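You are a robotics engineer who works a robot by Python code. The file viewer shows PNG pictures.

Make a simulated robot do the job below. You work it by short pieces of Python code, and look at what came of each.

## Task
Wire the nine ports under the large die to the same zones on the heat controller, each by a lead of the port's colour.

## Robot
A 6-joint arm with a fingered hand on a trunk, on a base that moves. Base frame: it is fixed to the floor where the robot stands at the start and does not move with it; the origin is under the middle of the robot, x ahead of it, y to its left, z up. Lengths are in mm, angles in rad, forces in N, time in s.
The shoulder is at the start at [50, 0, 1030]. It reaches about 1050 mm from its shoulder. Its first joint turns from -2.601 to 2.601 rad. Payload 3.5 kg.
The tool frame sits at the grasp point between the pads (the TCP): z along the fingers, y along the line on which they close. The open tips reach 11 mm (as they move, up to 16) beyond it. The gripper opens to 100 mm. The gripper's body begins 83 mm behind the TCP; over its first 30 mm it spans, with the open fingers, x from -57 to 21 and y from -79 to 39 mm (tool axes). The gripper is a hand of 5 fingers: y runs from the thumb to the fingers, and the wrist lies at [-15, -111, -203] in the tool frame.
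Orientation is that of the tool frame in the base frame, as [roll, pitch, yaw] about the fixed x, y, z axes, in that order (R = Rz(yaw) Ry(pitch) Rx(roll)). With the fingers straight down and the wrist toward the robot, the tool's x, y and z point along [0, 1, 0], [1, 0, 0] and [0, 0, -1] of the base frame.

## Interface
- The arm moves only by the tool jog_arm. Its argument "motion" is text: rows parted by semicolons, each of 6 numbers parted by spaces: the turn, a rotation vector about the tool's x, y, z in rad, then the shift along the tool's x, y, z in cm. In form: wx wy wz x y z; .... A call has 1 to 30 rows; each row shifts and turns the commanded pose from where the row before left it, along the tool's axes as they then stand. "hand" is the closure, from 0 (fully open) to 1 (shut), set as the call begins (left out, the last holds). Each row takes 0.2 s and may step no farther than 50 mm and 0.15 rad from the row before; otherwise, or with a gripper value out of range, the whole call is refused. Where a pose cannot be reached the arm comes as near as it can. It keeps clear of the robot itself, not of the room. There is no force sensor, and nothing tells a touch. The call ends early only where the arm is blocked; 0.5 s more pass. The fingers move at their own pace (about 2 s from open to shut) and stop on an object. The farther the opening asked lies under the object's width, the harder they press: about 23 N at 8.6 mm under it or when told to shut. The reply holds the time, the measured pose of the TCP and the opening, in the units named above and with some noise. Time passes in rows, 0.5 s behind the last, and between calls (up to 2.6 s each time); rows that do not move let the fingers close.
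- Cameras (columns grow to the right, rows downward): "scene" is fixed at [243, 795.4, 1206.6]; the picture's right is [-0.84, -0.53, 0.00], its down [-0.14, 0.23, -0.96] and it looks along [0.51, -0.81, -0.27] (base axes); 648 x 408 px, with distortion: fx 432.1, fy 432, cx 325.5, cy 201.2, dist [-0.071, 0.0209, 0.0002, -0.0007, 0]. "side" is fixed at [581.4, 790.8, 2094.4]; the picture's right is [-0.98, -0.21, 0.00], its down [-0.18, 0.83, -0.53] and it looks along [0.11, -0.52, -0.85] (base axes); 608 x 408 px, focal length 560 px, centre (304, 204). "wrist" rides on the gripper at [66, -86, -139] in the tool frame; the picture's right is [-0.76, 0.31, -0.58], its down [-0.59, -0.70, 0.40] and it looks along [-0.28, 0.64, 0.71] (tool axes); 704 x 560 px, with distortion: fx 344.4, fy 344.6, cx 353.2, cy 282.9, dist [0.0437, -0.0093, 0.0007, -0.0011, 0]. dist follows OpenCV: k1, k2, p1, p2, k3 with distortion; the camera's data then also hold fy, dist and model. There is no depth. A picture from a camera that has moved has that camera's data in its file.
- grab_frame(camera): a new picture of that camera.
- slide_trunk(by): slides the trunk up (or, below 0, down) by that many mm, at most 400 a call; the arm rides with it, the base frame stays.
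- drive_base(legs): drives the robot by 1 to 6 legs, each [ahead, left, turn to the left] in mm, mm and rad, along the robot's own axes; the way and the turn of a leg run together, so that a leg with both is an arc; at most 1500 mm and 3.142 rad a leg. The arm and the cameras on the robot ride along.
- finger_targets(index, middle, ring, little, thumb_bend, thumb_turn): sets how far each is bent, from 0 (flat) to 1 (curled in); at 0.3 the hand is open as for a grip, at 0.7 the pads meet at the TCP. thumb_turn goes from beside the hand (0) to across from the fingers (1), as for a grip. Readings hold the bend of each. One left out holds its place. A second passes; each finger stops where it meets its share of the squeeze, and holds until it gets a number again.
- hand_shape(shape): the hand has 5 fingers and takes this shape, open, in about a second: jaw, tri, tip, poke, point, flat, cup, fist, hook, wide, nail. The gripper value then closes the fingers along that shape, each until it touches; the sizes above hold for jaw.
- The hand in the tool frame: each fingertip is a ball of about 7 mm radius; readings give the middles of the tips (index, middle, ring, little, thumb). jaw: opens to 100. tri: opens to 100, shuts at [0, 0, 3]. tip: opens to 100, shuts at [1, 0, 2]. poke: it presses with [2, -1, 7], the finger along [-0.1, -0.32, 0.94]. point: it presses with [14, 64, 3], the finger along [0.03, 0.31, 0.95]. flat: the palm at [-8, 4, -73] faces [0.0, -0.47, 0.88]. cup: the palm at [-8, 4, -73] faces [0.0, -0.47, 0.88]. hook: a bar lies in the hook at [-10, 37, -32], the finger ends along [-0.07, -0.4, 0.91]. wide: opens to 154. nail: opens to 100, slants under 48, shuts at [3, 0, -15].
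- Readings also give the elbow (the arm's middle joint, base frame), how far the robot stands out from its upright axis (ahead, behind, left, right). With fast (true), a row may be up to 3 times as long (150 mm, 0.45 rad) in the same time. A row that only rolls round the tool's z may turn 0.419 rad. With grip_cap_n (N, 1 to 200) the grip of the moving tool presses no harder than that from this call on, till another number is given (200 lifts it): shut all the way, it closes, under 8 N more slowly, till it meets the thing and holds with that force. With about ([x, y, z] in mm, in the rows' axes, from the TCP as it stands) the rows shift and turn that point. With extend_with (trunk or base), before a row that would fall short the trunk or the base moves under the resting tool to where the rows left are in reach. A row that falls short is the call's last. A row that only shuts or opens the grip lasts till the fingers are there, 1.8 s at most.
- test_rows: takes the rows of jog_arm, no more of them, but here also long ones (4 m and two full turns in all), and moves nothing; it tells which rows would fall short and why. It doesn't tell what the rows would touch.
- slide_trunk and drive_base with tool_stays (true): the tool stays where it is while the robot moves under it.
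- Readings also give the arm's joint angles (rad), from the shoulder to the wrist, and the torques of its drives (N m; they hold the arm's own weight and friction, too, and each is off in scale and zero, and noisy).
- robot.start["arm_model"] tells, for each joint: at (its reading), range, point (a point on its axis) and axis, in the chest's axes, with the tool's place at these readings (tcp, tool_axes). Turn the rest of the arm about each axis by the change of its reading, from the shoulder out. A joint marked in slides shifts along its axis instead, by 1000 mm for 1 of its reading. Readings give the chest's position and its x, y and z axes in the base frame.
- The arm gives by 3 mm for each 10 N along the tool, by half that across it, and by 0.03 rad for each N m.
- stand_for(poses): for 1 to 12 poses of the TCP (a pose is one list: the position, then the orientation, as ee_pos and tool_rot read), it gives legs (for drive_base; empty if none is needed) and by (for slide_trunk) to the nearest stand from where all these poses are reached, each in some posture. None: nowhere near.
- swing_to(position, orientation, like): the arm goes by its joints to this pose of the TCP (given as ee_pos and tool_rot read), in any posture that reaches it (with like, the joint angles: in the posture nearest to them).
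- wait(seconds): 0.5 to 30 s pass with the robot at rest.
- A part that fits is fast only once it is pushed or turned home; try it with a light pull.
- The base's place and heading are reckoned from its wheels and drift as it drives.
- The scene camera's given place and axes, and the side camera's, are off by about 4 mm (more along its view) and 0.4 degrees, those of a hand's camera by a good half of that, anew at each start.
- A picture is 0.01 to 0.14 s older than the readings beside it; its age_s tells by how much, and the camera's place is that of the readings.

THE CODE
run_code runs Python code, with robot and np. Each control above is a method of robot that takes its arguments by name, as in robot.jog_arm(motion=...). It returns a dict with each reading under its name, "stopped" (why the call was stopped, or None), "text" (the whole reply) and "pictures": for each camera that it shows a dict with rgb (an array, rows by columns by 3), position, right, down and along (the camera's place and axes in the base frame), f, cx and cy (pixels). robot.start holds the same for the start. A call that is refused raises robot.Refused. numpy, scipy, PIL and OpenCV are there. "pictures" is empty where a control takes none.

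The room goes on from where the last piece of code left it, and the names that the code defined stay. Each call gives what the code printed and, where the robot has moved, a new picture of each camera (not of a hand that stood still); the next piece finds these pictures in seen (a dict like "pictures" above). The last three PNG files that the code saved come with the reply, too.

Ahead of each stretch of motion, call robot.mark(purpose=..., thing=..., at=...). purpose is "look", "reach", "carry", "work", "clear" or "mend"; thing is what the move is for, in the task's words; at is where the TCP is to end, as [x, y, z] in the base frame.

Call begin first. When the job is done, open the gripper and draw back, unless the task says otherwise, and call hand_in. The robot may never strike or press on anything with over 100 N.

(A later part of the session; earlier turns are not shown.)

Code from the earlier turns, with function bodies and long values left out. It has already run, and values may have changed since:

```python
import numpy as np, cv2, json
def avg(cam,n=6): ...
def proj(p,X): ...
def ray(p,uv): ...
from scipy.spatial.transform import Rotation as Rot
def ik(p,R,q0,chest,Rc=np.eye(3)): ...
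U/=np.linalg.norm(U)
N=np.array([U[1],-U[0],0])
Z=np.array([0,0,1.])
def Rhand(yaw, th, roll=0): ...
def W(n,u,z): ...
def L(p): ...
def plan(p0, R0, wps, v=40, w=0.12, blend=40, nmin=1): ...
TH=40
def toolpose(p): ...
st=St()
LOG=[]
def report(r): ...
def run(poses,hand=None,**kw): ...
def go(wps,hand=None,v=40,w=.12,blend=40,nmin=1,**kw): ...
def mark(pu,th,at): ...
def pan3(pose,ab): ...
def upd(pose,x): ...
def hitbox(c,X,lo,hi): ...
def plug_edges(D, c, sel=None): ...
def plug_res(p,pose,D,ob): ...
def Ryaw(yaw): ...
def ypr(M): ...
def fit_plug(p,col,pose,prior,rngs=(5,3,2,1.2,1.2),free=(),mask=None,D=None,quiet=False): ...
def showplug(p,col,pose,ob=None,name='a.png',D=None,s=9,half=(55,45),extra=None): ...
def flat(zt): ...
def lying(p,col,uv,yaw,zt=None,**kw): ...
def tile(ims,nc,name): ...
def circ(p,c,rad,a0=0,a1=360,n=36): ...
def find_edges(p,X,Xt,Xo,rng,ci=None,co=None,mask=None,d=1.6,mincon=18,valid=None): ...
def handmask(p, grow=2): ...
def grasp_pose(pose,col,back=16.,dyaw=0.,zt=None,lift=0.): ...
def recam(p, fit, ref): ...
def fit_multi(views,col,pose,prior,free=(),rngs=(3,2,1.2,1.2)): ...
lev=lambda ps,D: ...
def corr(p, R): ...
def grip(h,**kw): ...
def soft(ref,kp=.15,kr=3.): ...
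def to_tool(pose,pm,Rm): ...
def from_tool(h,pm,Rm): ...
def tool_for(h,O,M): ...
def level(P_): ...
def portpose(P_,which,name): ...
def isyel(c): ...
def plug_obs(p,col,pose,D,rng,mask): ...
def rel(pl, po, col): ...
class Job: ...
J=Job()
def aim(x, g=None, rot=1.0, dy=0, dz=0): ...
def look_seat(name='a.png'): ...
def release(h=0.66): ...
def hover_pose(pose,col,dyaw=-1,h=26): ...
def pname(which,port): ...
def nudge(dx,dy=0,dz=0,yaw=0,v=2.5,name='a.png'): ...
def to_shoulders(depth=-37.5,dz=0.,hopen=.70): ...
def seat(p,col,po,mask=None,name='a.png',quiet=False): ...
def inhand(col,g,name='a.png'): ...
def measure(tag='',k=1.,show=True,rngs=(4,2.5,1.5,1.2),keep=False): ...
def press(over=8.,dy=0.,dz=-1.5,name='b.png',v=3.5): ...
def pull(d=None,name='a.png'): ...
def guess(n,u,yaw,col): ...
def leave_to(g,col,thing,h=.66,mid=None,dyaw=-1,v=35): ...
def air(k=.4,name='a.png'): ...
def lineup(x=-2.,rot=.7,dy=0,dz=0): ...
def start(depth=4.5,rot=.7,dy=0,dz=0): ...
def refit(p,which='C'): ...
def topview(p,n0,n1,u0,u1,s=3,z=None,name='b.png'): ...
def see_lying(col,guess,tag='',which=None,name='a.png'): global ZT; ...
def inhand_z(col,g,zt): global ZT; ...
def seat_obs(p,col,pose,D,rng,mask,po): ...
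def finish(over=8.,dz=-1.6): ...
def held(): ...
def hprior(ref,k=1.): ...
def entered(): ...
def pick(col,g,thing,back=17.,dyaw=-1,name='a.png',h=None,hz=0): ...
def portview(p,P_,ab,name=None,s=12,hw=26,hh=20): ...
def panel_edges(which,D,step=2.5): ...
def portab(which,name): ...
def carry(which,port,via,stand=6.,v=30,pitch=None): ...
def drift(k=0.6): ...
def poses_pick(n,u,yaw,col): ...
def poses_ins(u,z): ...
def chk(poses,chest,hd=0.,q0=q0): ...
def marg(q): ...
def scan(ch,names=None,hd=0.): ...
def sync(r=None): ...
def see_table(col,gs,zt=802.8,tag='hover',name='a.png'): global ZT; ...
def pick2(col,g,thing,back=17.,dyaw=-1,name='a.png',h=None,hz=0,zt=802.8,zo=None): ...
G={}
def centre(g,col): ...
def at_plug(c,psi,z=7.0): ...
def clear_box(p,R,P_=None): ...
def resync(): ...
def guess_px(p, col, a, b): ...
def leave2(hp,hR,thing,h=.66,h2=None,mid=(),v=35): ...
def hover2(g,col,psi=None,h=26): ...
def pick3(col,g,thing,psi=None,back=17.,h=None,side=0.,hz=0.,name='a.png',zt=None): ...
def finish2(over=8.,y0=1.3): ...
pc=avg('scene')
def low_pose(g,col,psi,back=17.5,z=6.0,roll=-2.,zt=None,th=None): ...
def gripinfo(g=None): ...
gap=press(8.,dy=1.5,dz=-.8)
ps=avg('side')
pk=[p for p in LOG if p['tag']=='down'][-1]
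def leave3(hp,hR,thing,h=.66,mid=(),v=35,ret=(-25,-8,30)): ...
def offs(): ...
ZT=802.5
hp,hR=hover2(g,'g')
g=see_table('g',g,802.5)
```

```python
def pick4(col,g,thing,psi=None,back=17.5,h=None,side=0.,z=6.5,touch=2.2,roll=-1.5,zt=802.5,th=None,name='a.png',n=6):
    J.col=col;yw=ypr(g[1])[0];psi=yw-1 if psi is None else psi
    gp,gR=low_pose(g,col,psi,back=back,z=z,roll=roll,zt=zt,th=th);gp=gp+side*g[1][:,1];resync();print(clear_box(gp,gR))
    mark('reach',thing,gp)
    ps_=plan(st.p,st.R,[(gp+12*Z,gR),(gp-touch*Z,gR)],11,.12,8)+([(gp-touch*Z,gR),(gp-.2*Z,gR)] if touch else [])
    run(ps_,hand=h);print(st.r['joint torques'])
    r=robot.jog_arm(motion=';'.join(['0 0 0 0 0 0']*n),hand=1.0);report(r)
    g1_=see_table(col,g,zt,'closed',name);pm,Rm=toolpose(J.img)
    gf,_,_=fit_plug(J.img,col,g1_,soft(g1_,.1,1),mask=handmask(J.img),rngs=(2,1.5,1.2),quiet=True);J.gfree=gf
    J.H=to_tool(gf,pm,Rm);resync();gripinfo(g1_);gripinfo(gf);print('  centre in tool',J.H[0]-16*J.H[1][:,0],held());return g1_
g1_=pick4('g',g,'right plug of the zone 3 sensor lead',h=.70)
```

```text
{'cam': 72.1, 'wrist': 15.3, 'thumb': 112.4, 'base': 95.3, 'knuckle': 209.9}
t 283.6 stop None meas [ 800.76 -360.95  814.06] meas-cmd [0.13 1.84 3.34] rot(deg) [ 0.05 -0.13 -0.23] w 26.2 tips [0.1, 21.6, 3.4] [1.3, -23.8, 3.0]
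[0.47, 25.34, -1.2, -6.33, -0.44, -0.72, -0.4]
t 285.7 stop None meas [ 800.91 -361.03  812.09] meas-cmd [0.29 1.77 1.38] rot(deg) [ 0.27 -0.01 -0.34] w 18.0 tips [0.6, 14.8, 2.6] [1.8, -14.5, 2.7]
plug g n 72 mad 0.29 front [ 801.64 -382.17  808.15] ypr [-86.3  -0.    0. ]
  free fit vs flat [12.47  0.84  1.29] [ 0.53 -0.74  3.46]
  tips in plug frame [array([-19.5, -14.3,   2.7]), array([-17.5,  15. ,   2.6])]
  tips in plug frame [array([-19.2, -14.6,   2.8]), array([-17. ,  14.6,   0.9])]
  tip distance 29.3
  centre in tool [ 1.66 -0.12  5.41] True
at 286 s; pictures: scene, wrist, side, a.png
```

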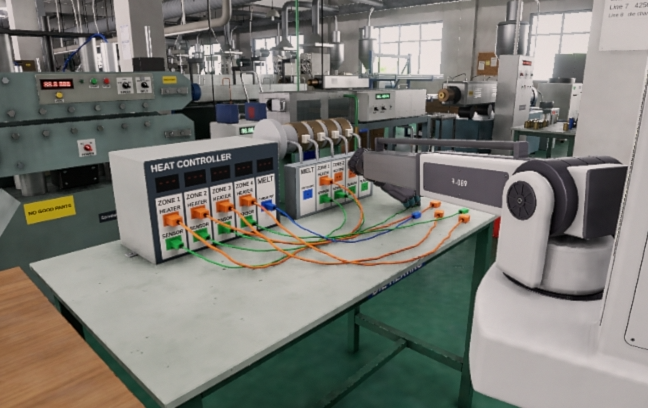

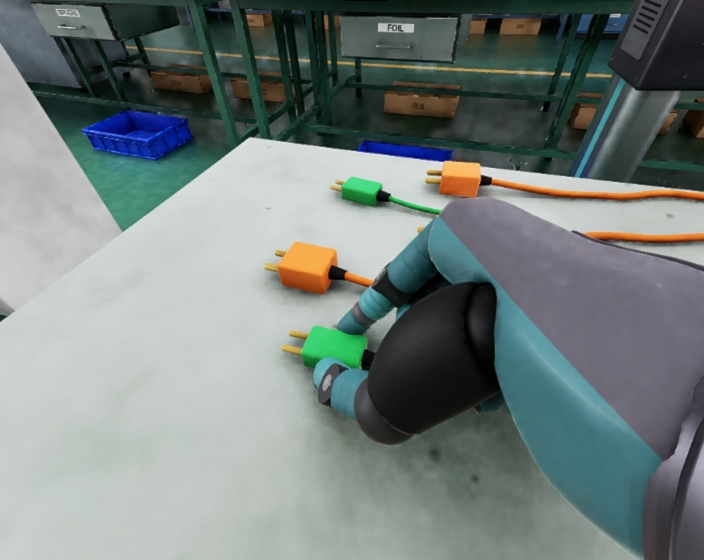

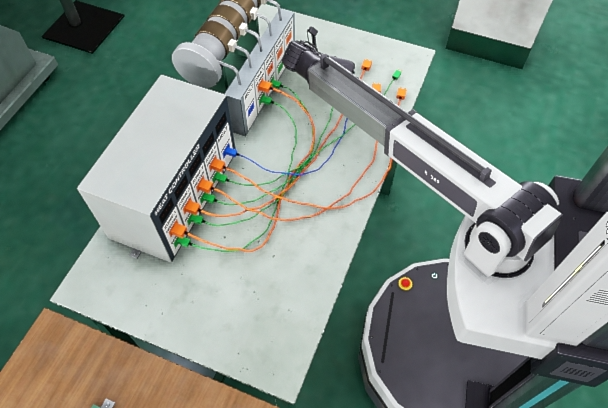

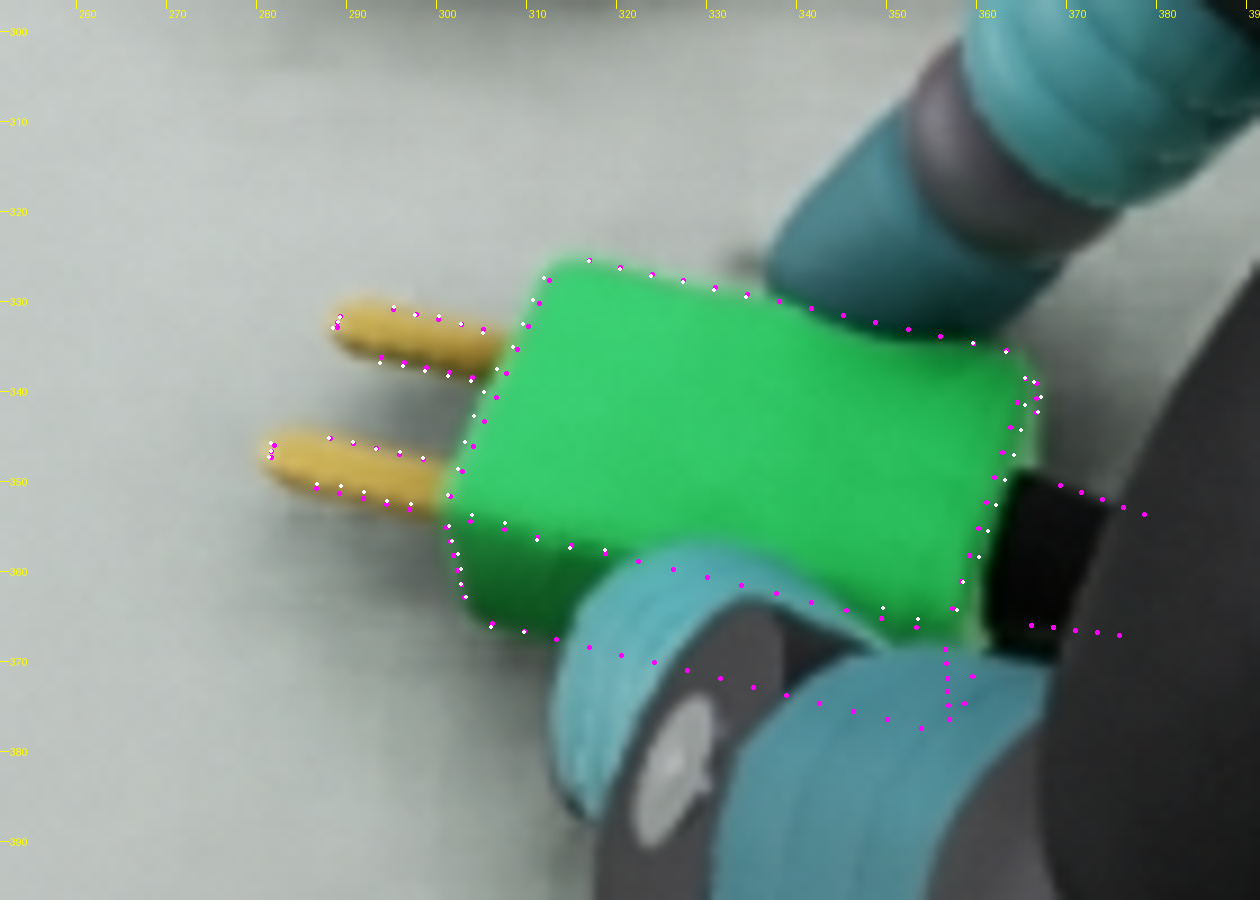

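```python
def gheight(p,col='g'):
    pm,Rm=toolpose(p);T=p['tips'];mid=(T[0]+T[4])/2
    Mh=Rhand(0,TH).T@Ryaw(0);H=(np.array([1.5,mid[1],4.5])+16*Mh[:,0],Mh);e=from_tool(H,pm,Rm)
    def prior(ps,D):
        c=Rm.T@(ps[0]-16*ps[1][:,0]-pm)
        return np.r_[soft(e,.02,1)(ps,D),2.*(c[1]-mid[1])]
    g,_,ob=fit_plug(p,col,e,prior,mask=handmask(p),rngs=(8,5,3,2,1.2),quiet=True)
    a,b=[g[1].T@(pm+Rm@T[t]-g[0]) for t in(0,4)]
    return np.round(a,1),np.round(b,1),round((a[2]+b[2])/2,1),int(ob[2].sum())
for i,p in enumerate(LOG):
    if 'tips' not in p or p['tag'] not in('','closed'): continue
    px=p['rgb'][338:346,330:340].reshape(-1,3).mean(0);T=p['tips']
    if px[1]>px[0]+50 and px[1]>px[2]+30 and 24<T[0][1]-T[4][1]<32:
        print(i,p['tag'],np.round(L(toolpose(p)[0])),*gheight(p))
print(L(np.array(st.r['ee_pos'])),st.r['joint torques'])
```

```text
8  [936. 392. 850.] [-17.8 -14.3   4.1] [-15.9  14.3   3.2] 3.7 72
9  [943. 389. 846.] [-18.  -14.    2.9] [-15.5  14.2   2. ] 2.4 71
10  [949. 389. 846.] [-17.8 -13.7   2.1] [-15.8  13.2   4.4] 3.2 64
11  [958. 389. 847.] [-21.  -13.4   1.9] [-21.1  13.6   2.6] 2.3 23
12  [960. 389. 847.] [-19.1 -12.8   3.4] [-18.5  13.7  -1. ] 1.2 27
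16 closed [822. 368. 812.] [-16.5 -14.4   3. ] [-15.1  14.7   0.2] 1.6 69
17  [941. 317. 845.] [-16.9 -15.    2.8] [-15.4  15.    2.5] 2.6 70
18  [950. 316. 846.] [-16.8 -14.3   2.8] [-14.9  13.9   3.1] 2.9 65
28 closed [794. 261. 812.] [-20.5 -13.6   1. ] [-16.1  14.7   1.6] 1.3 78
29 closed [794. 261. 812.] [-20.4 -13.6   0.8] [-16.   14.6   1.7] 1.2 79
30 closed [794. 261. 812.] [-20.5 -13.6   1. ] [-16.   14.6   1.7] 1.3 78
31 closed [794. 261. 812.] [-17.  -14.7   2.4] [-16.4  15.    2.1] 2.2 67
32  [939. 247. 846.] [-17.5 -13.6   2.7] [-16.4  14.    0.9] 1.8 73
33  [948. 248. 846.] [-17.5 -13.8   2.5] [-15.9  13.9   1.1] 1.8 62
37 closed [636. 217. 813.] [-18.5 -13.6   3.5] [-17.5  13.4   5.4] 4.4 65
39  [937. 175. 846.] [-18.9 -13.4   3.4] [-18.   13.1   4.6] 4.0 69
40  [943. 173. 849.] [-18.8 -13.4   4. ] [-18.2  13.3   5.1] 4.6 68
41  [947. 176. 849.] [-18.7 -13.2   4. ] [-17.3  13.4   4.6] 4.3 61
85 closed [ 922. -237.  810.] [-15.5 -13.2   1.6] [-16.8  13.5  -0.5] 0.5 71
86  [ 943. -121.  847.] [-16.4 -13.6   1.4] [-17.3  13.5   1.7] 1.5 71
87  [ 953. -124.  847.] [-16.3 -14.    2. ] [-15.6  14.3   1.5] 1.8 62
101 closed [ 829. -317.  812.] [-16.5 -14.4   2. ] [-16.1  14.7   1. ] 1.5 72
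102  [ 947. -188.  846.] [-16.4 -14.5   3. ] [-16.7  14.7   0.8] 1.9 70
108  [ 947. -197.  811.] [-16.5 -13.6  -0.1] [-17.6  13.5   2.6] 1.3 68
109  [ 946. -185.  846.] [-15.6 -14.4  -0.2] [-16.6  14.4  -0.6] -0.4 68
110  [ 946. -188.  845.] [-16.  -14.3  -0. ] [-15.4  14.4  -0.2] -0.1 69
111  [ 954. -188.  845.] [-16.7 -13.6  -0.1] [-15.7  13.7   0.4] 0.2 59
115 closed [ 801. -361.  812.] [-19.4 -14.3   3.1] [-17.   14.8   1.3] 2.2 73
[ 800.32 -357.97  810.7 ] [-0.49, 28.37, -1.5, -6.36, -0.69, -0.53, -0.29]
at 286 s; pictures: none, as the robot has not moved
```

```python
t,a=carry('D','S3',via=lambda tp,tR:[(st.p+35*Z,Rhand(-82,TH)),(W(855,-310,868),Rhand(-30,TH)),(tp-28*N+6*Z-6*U,tR)],stand=6.5,v=28)
print(st.r['joint torques'],gheight(J.img))
```

```text
t 289.4 stop None meas [ 943.8  -261.09  845.48] meas-cmd [ 0.27  0.45 -1.33] rot(deg) [-0.13 -0.12  0.19] w 13.3 tips [0.8, 14.1, 2.6] [3.0, -15.0, 3.5]
panel D n 719 mad 0.07 O [982.68 -51.51 843.8 ] rot [ 0.21 -0.09  0.31]
  tip [-5.37 -0.89  0.03] ypr [-3.04 -1.29  0.24] | free [-5.29 -0.91  0.01] [-2.11 -2.55  1.05] | carried [-6.41  0.37 -0.55] n 72
[-0.67, 27.53, -1.68, -6.4, -0.4, 0.22, -0.22] (array([-19.3, -14.2,   3.5]), array([-17.2,  14.8,   1. ]), np.float64(2.2), 72)
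at 289 s; pictures: scene, wrist, side, a.png
```

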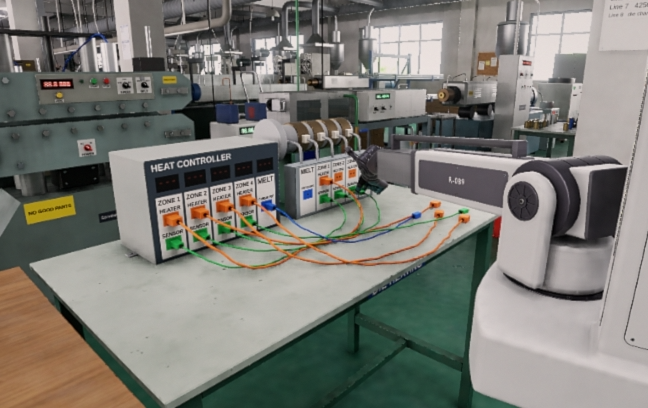

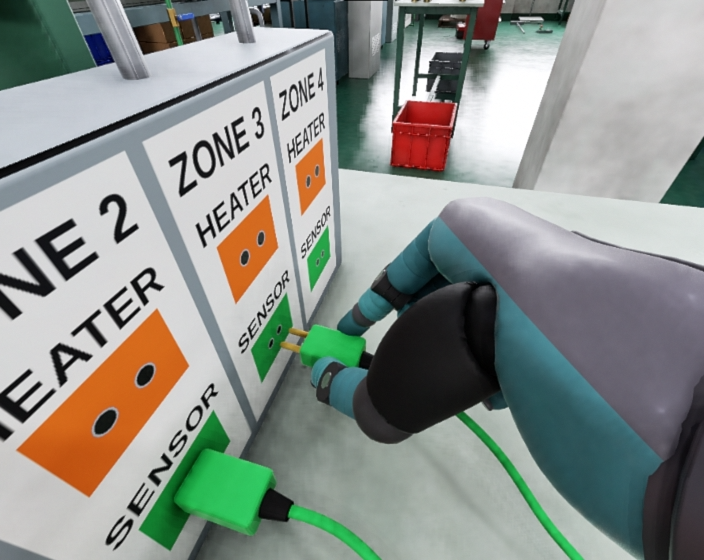

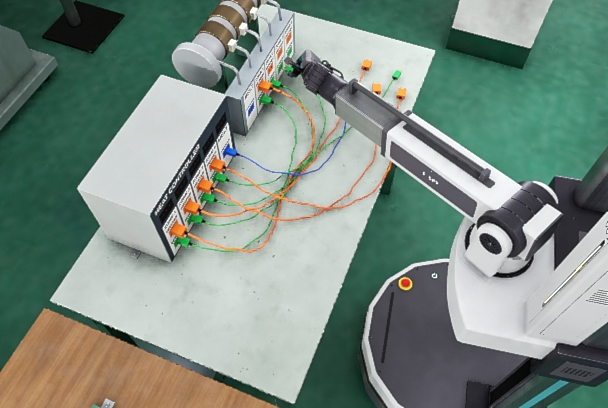

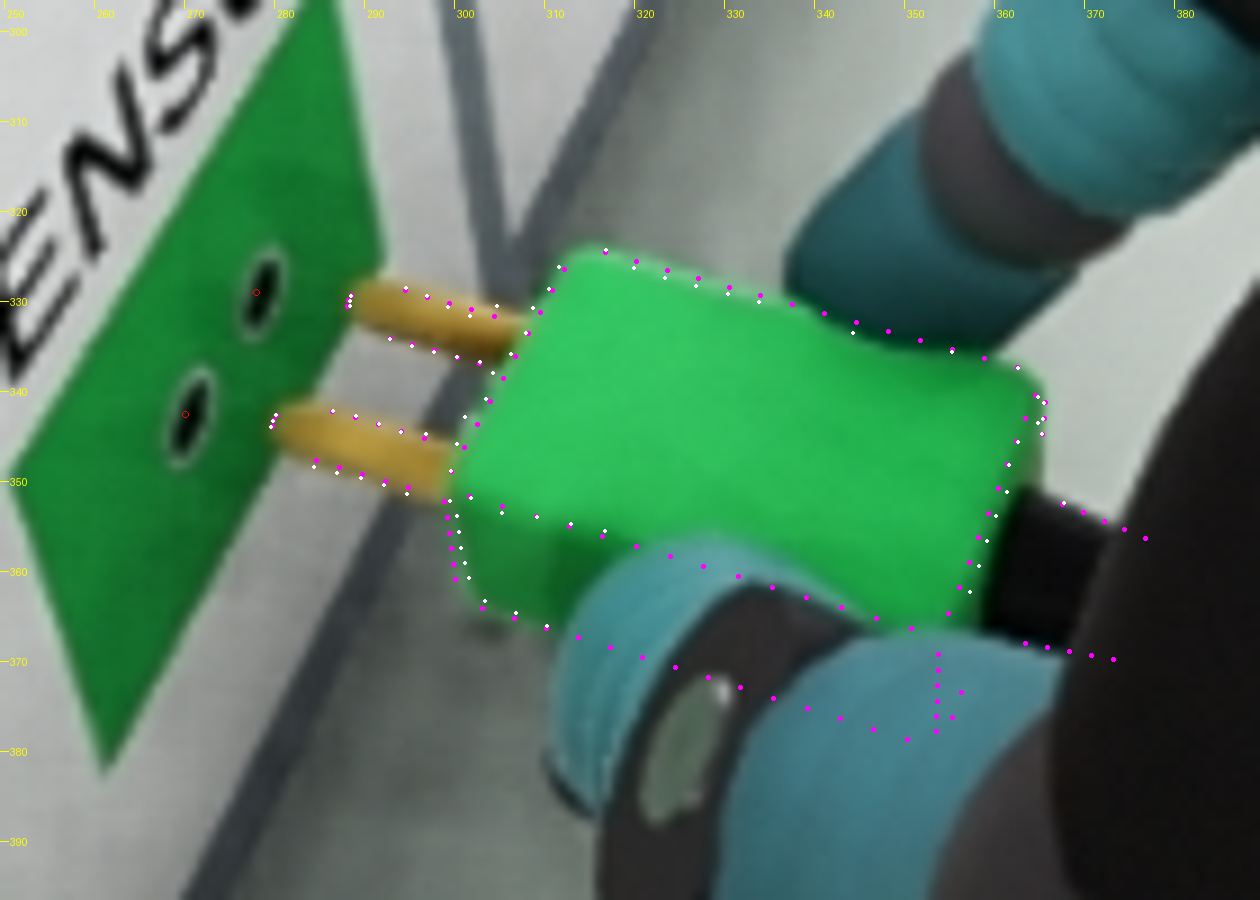

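```python
t,a=lineup(-1.2,rot=.7,dy=.3,dz=.4);J.H=to_tool(J.g,*toolpose(J.img));print(st.r['joint torques'])
```

```text
t 290.1 stop None meas [ 947.3  -261.97  846.29] meas-cmd [-0.41 -0.36 -1.44] rot(deg) [-0.43 -0.05 -0.14] w 17.3 tips [0.8, 14.1, 2.6] [1.8, -15.2, 3.2]
panel D n 715 mad 0.09 O [982.7  -51.36 844.6 ] rot [ 0.16 -0.08  0.27]
  tip [-1.97 -0.17 -1.11] ypr [-0.72  0.24 -1.65] | free [-2.03 -0.1  -1.1 ] [-0.78  1.11 -2.94] | carried [-1.77 -0.88 -0.76] n 73
[-0.2, 27.46, -1.65, -4.58, -0.7, 0.24, -0.16]
at 290 s; pictures: scene, wrist, side, a.png
```

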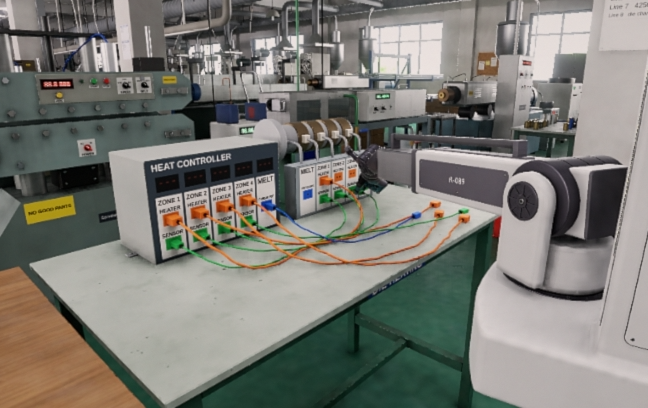

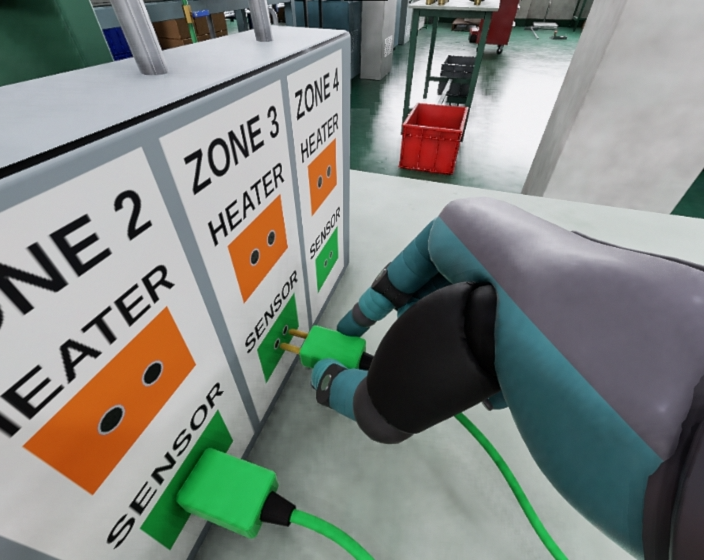

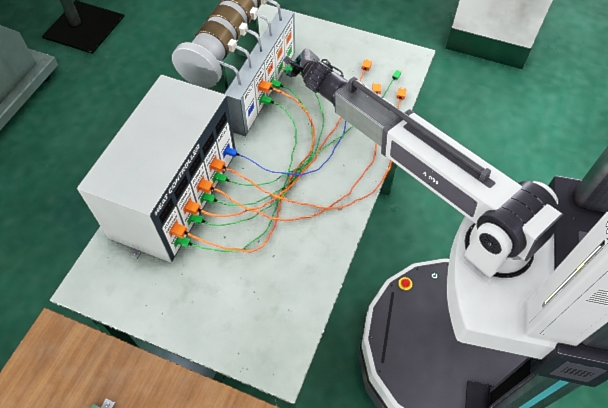

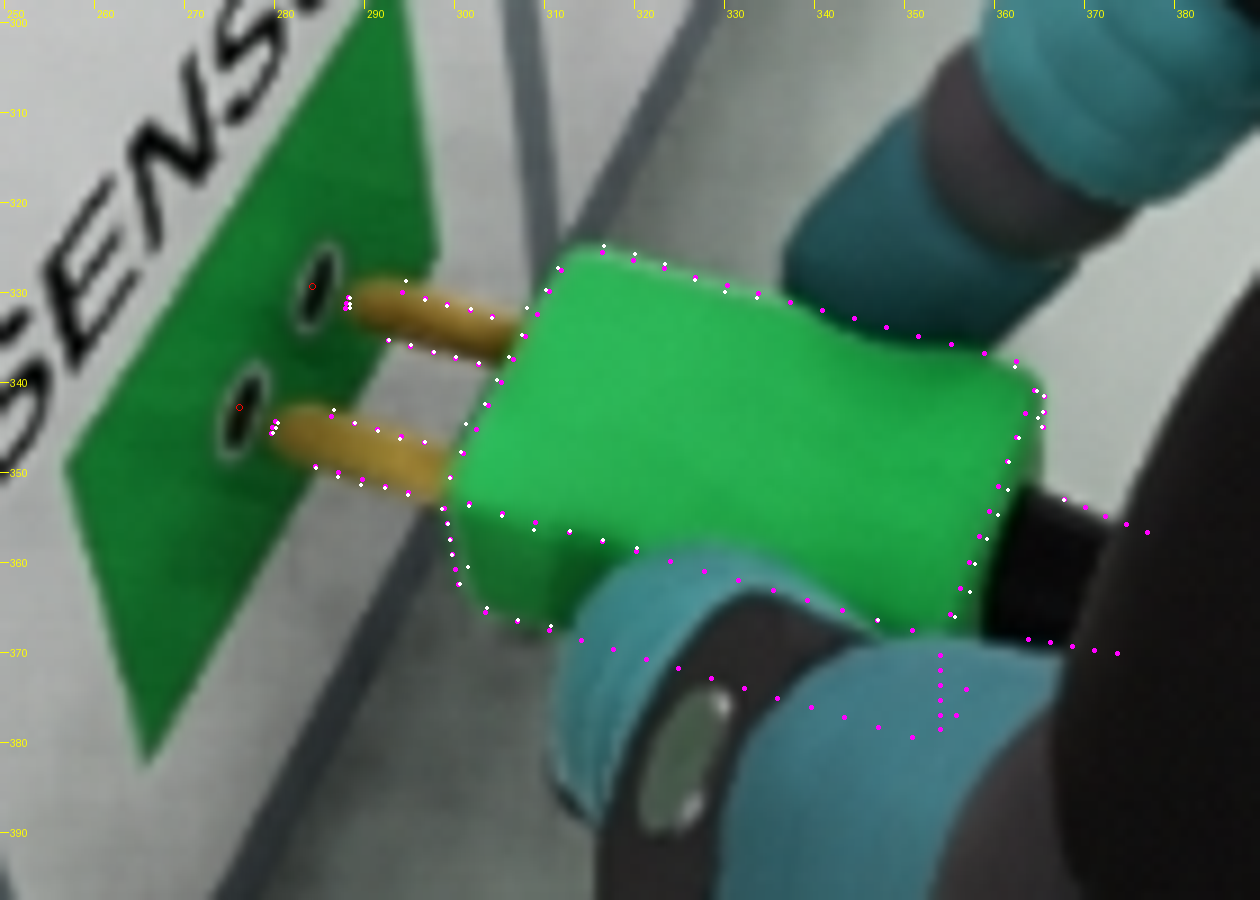

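```python
def start2(depth=5,rot=.6,dy=.9,dz=.3):
    a,R=aim(max(J.t[0]-.3,min(-2.,J.t[0]+2.5)),rot=rot,dy=dy,dz=dz);b,_=aim(depth,rot=rot,dy=dy,dz=dz)
    mark('work',J.name,b+st.pm-st.p)
    run([(a,R)]+[(a+(b-a)*k,R) for k in(.12,.4,.7,1)])
    print(st.r['joint torques']);return measure()
t,a=start2(5,dy=.9,dz=.3);print(entered())
```

```text
t 291.6 stop None meas [ 951.77 -261.63  846.59] meas-cmd [-2.91 -0.8  -2.46] rot(deg) [-0.26  0.27 -0.15] w 14.0 tips [1.8, 13.7, 3.1] [1.4, -14.3, 1.5]
[-1.91, 29.15, -1.71, -1.17, -0.33, 0.73, -0.08]
panel D n 699 mad 0.08 O [982.35 -51.72 843.49] rot [ 0.2  -0.22  0.26]
  tip [3.52 0.69 1.12] ypr [ 3.62 -0.17 -0.88] | free [3.18 1.49 2.31] [ 3.73 -0.43 -0.48] | carried [2.56 0.3  0.3 ] n 66
True
at 292 s; pictures: scene, wrist, side, a.png
```

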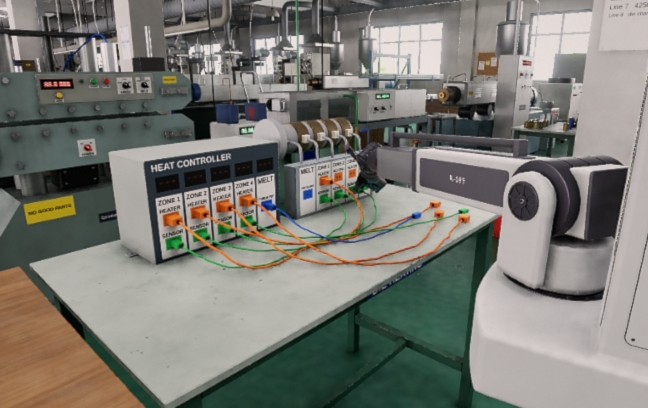

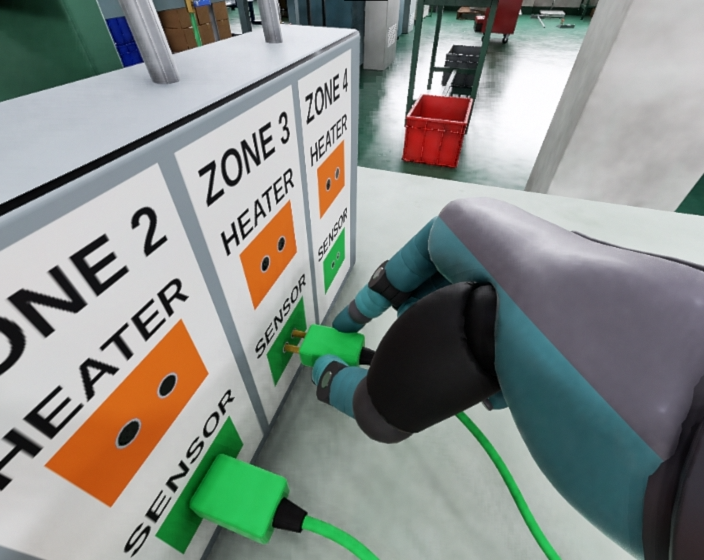

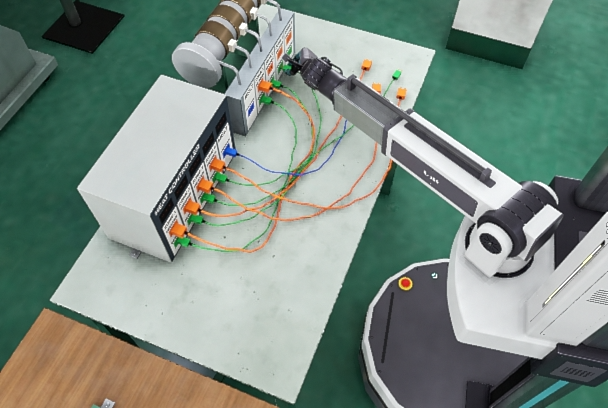

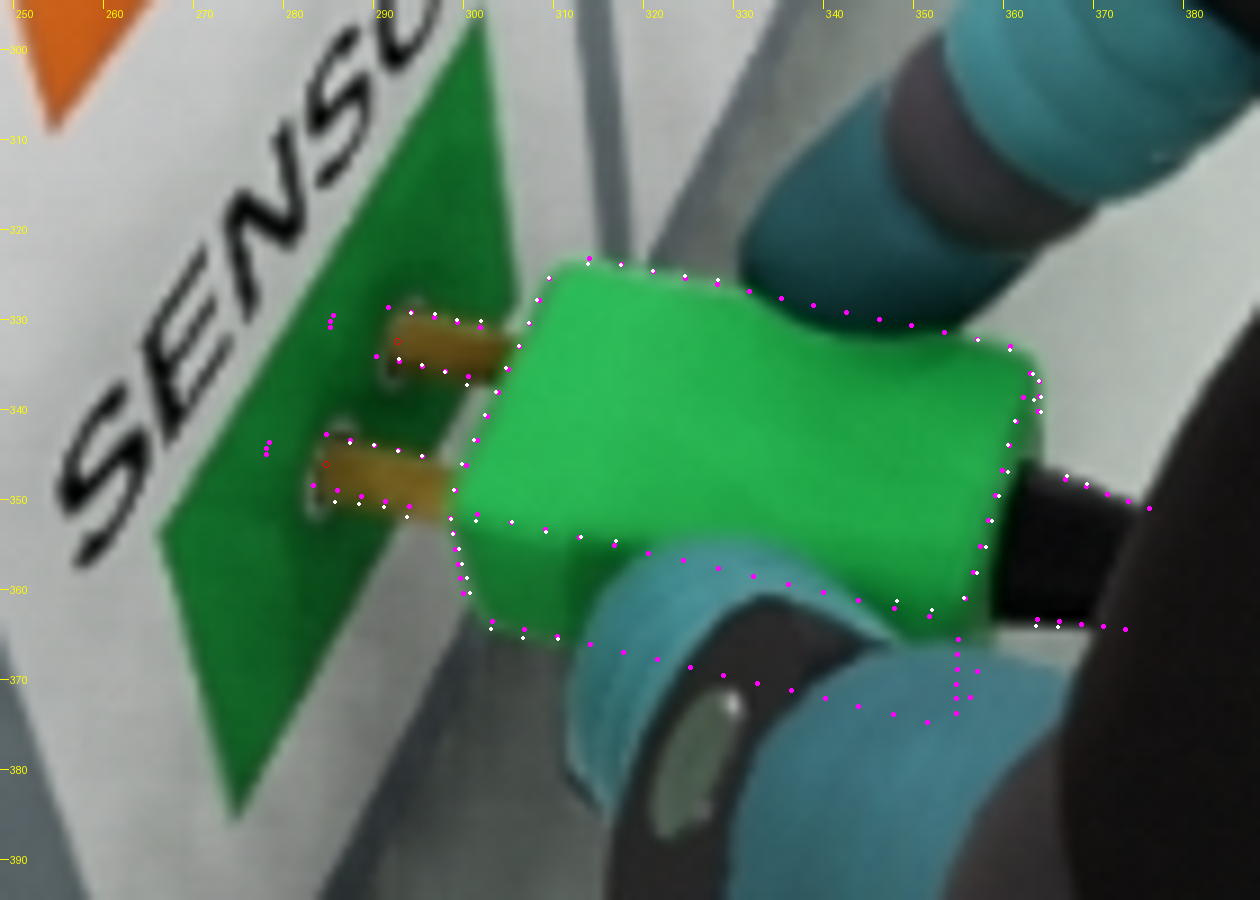

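```python
print(gheight(J.img))
gap=press(7.5,dy=2.4,dz=-1.6)
if gap<0.4: pull(float(np.clip((st.r['joint torques'][3]+8)/2.5,6,10.5)))
```

```text
(array([-19.6, -13.7,   1.1]), array([-19.1,  14.3,   0.1]), np.float64(0.6), 65)
t 293.7 stop None meas [ 965.75 -260.11  848.1 ] meas-cmd [-5.8  -1.77  0.57] rot(deg) [-0.29  0.34 -0.3 ] w 16.5 tips [0.9, 15.3, 3.7] [0.3, -11.8, 1.6]
  seat gap -0.17 yz [ 0.07 -0.03] ypr [ 0.43 -1.11  0.31] score 34
  hand depth -19.02 torques [-6.8, 28.5, -1.71, 11.69, 0.56, 2.14, 0.09]
t 294.4 stop None meas [ 961.78 -260.61  847.55] meas-cmd [-1.9  -1.01 -1.55] rot(deg) [-0.31  0.3  -0.07] w 16.5 tips [0.9, 15.3, 3.7] [1.6, -13.2, 2.1]
  seat gap -0.20 yz [ 0.05 -0.03] ypr [-0.05 -1.36  0.12] score 35
  hand depth -20.79 torques [-1.92, 30.41, -1.46, -7.13, -0.15, 0.45, -0.24]
at 294 s; pictures: scene, wrist, side, b.png, a.png
```

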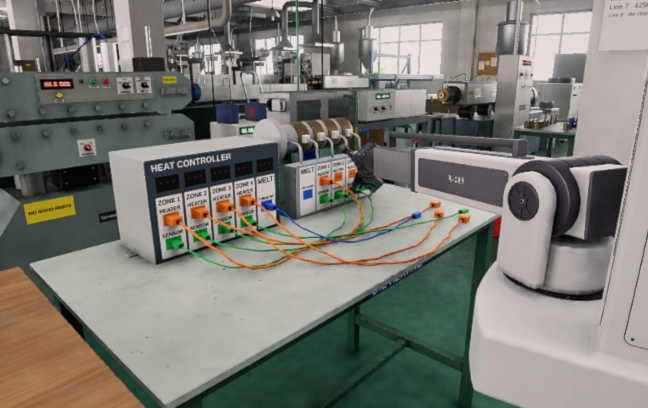

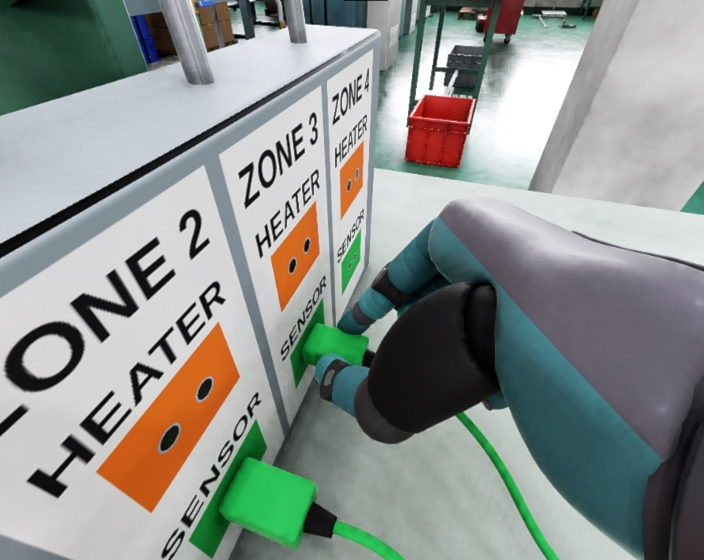

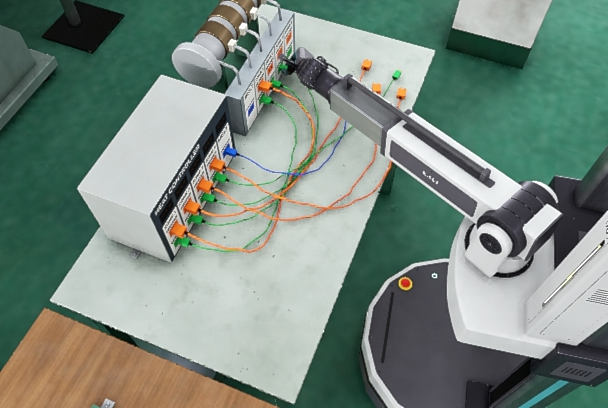

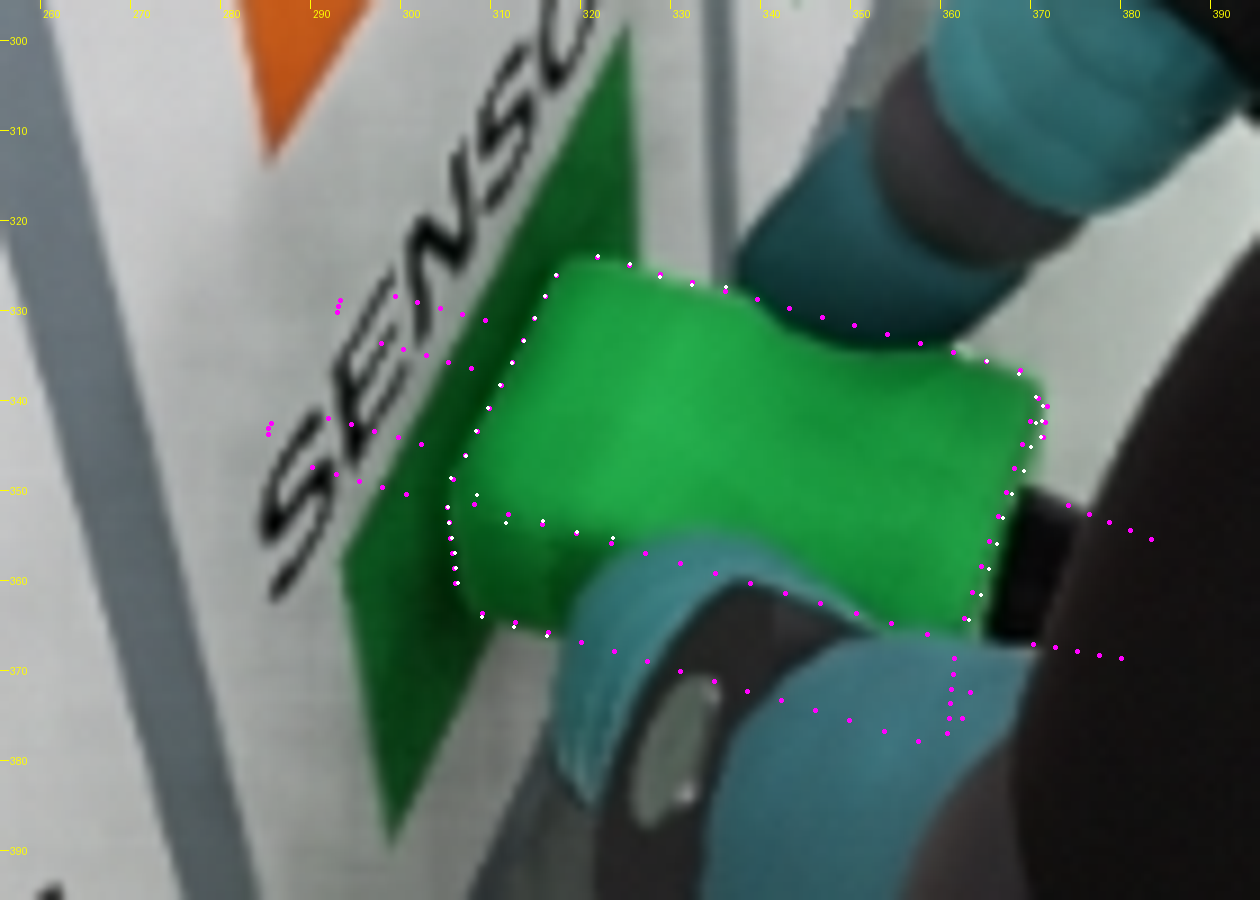

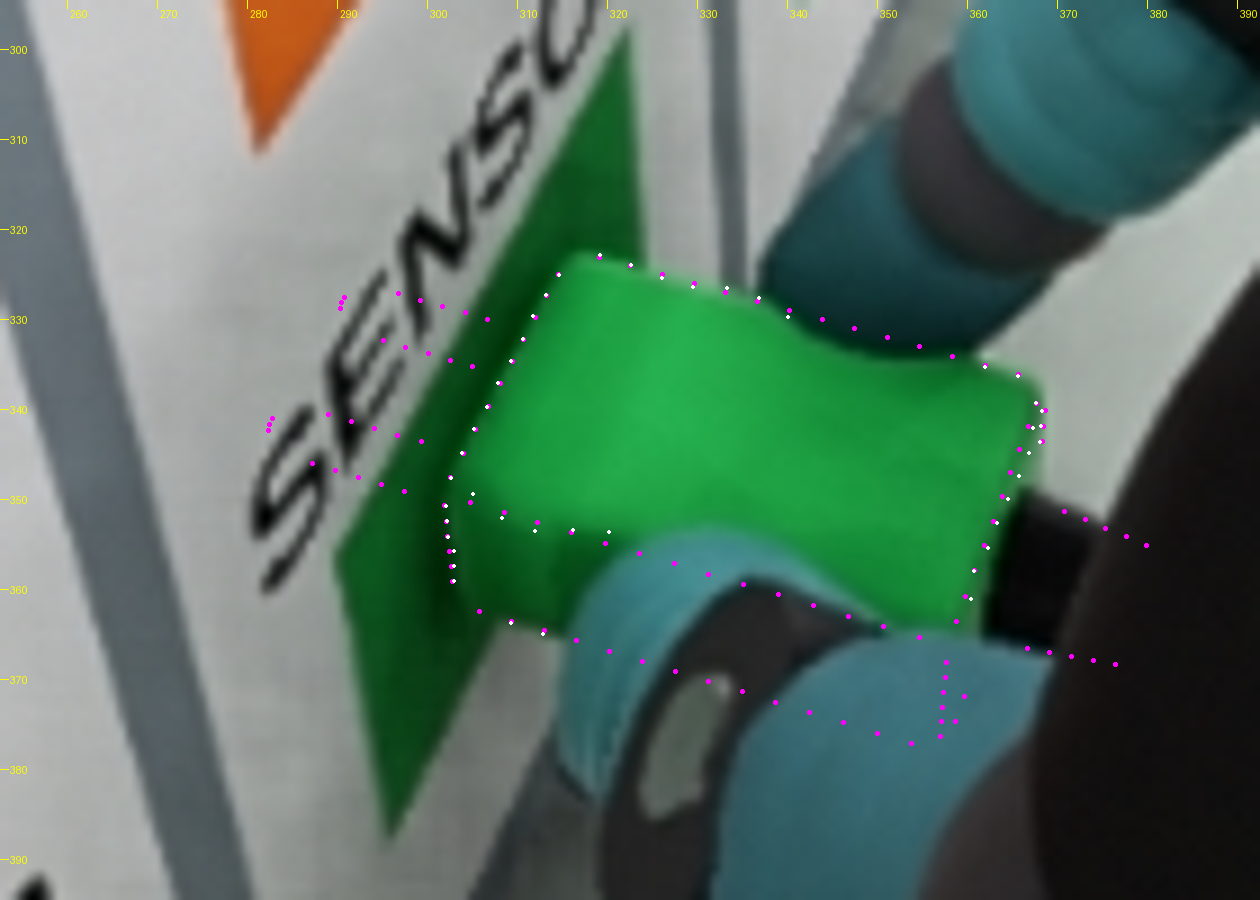

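```python
J.bias=(0,0);pull(3.0)
ps=avg('side');topview(ps,540,1000,-480,140,s=2,z=802.8,name='b.png')
```

```text
t 294.9 stop None meas [ 961.39 -260.4   847.69] meas-cmd [ 0.71 -0.79 -1.4 ] rot(deg) [-0.46  0.33  0.09] w 17.5 tips [0.9, 14.2, 3.3] [3.1, -13.1, 1.8]
  seat gap -0.01 yz [ 0.08 -0.05] ypr [-1.02 -1.52  0.67] score 34
  hand depth -21.90 torques [-0.89, 28.92, -1.55, -10.06, -0.5, 0.11, -0.23]
at 295 s; pictures: scene, wrist, side, a.png, b.png
```

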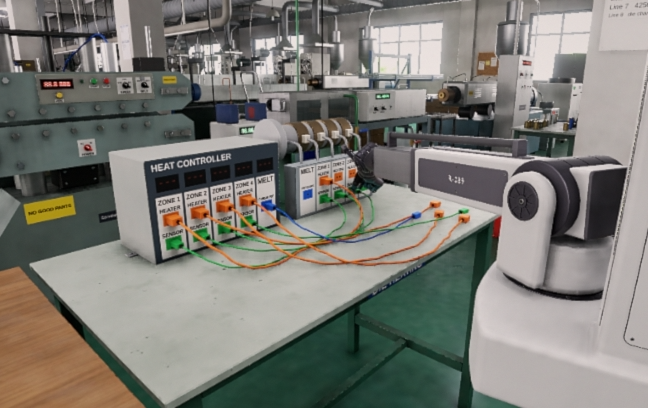

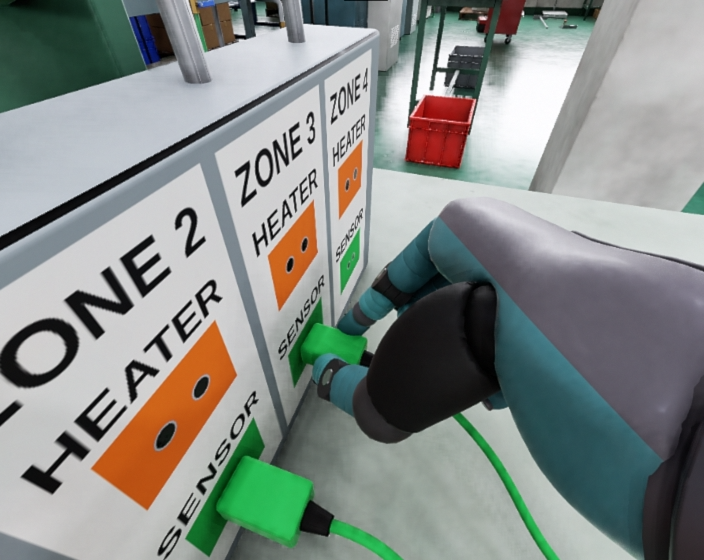

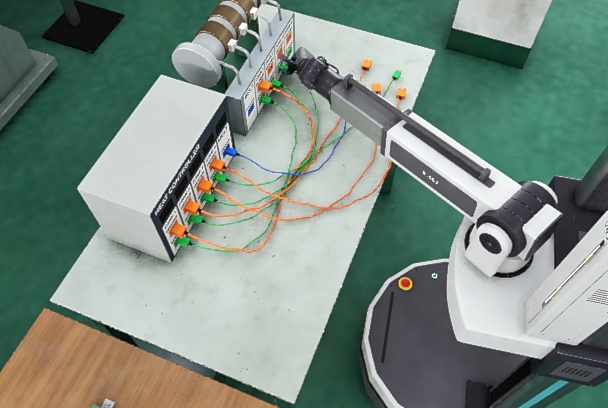

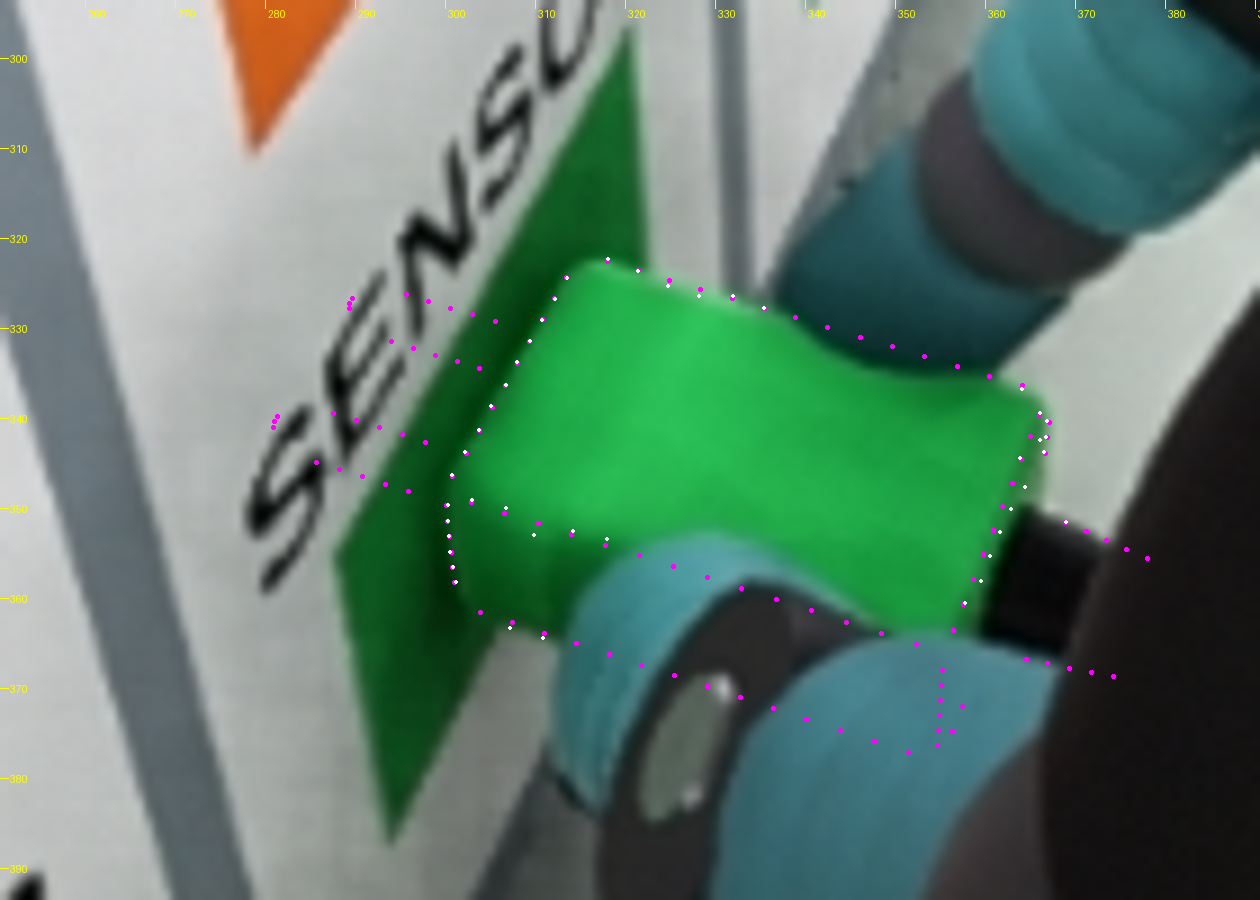

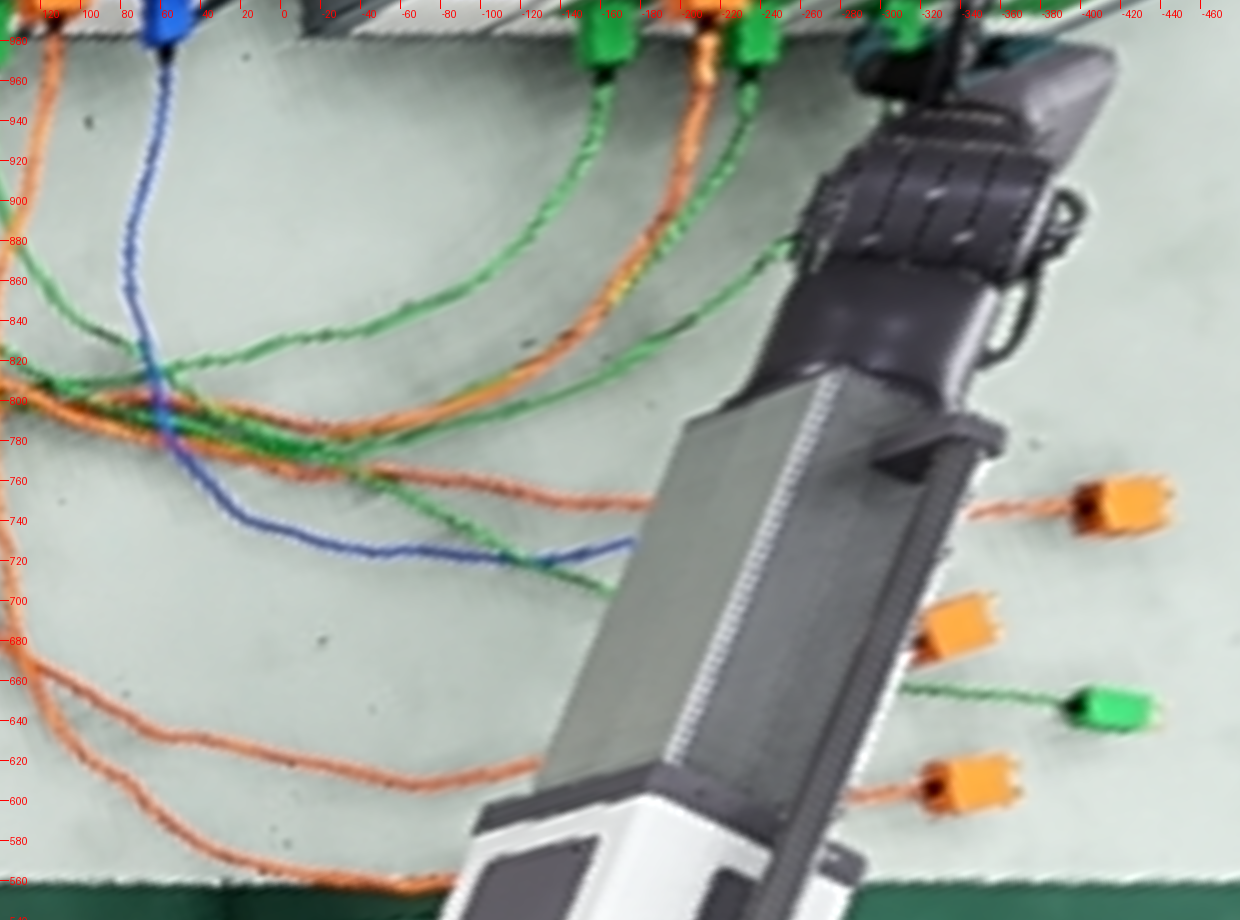

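```python
pm=W(956.3,-190.5,848);Rm=Rot.from_euler('xyz',[3.063,-0.672,-0.094]).as_matrix()
# scene camera offset from the seated plugs
ref=W(982.5-15,-121.7,902.2);print(proj(pc,ref[None]),'seen (323.7,181)')
du=np.array([323.7,181])-proj(pc,ref[None])[0]
for uv in [(362,196.3),(352,193.5),(346,191.5),(370,188)]:
    o,v=ray(pc,np.array(uv)-du)
    for s in(0,-15,-30,-45):
        k=((pm+s*U-o)@U)/(v@U);X=o+k*v;print(uv,s,np.round(L(X-pm),1),np.round(Rm.T@(X-pm)))
c=np.array(st.r['chest position'])
for th in(40,33):
  for psi in(-92,-97,-100):
    gp,gR=low_pose(G['g4'],'g',psi,zt=802.5,th=th);print(th,psi,np.round(ik(gp,gR,[0.4,1.4,0,.2,-1,-1.6,2.7],c)[0],2))
```

```text
[[325.55 183.35]] seen (323.7,181)
(362, 196.3) 0 [-84.4  -0.    9.4] [-60.  -2. -60.]
(362, 196.3) -15 [-73.  -15.    4.3] [-55.  13. -49.]
(362, 196.3) -30 [-61.6 -30.   -0.9] [-51.  28. -37.]
(362, 196.3) -45 [-50.2 -45.   -6. ] [-46.  43. -25.]
(352, 193.5) 0 [-45.2   0.   11.2] [-28.  -1. -37.]
(352, 193.5) -15 [-33.2 -15.    6. ] [-23.  14. -25.]
(352, 193.5) -30 [-21.2 -30.    0.9] [-18.  29. -13.]
(352, 193.5) -45 [ -9.2 -45.   -4.2] [-13.  44.  -1.]
(346, 191.5) 0 [-20.9   0.   13.3] [ -8.   0. -23.]
(346, 191.5) -15 [ -8.5 -15.    8.2] [ -3.  15. -11.]
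(346, 191.5) -30 [  3.8 -30.    3.1] [ 3. 30.  1.]
(346, 191.5) -45 [ 16.2 -45.   -2. ] [ 8. 45. 13.]
(370, 188) 0 [-113.7    0.    40.6] [ -63.   -2. -103.]
(370, 188) -15 [-102.7  -15.    35.9] [-59.  14. -92.]
(370, 188) -30 [-91.7 -30.   31.2] [-54.  29. -81.]
(370, 188) -45 [-80.7 -45.   26.5] [-49.  44. -70.]
40 -92 [ 0.83  1.44  0.    0.19 -0.9  -1.7   2.76]
40 -97 [ 0.83  1.44  0.    0.21 -0.88 -1.77  2.81]
40 -100 [ 0.83  1.44  0.    0.22 -0.87 -1.81  2.84]
33 -92 [ 0.85  1.46  0.    0.2  -0.82 -1.74  2.66]
33 -97 [ 0.85  1.47  0.    0.22 -0.8  -1.81  2.72]
33 -100 [ 0.86  1.47  0.    0.23 -0.79 -1.84  2.76]
at 295 s; pictures: none, as the robot has not moved
```

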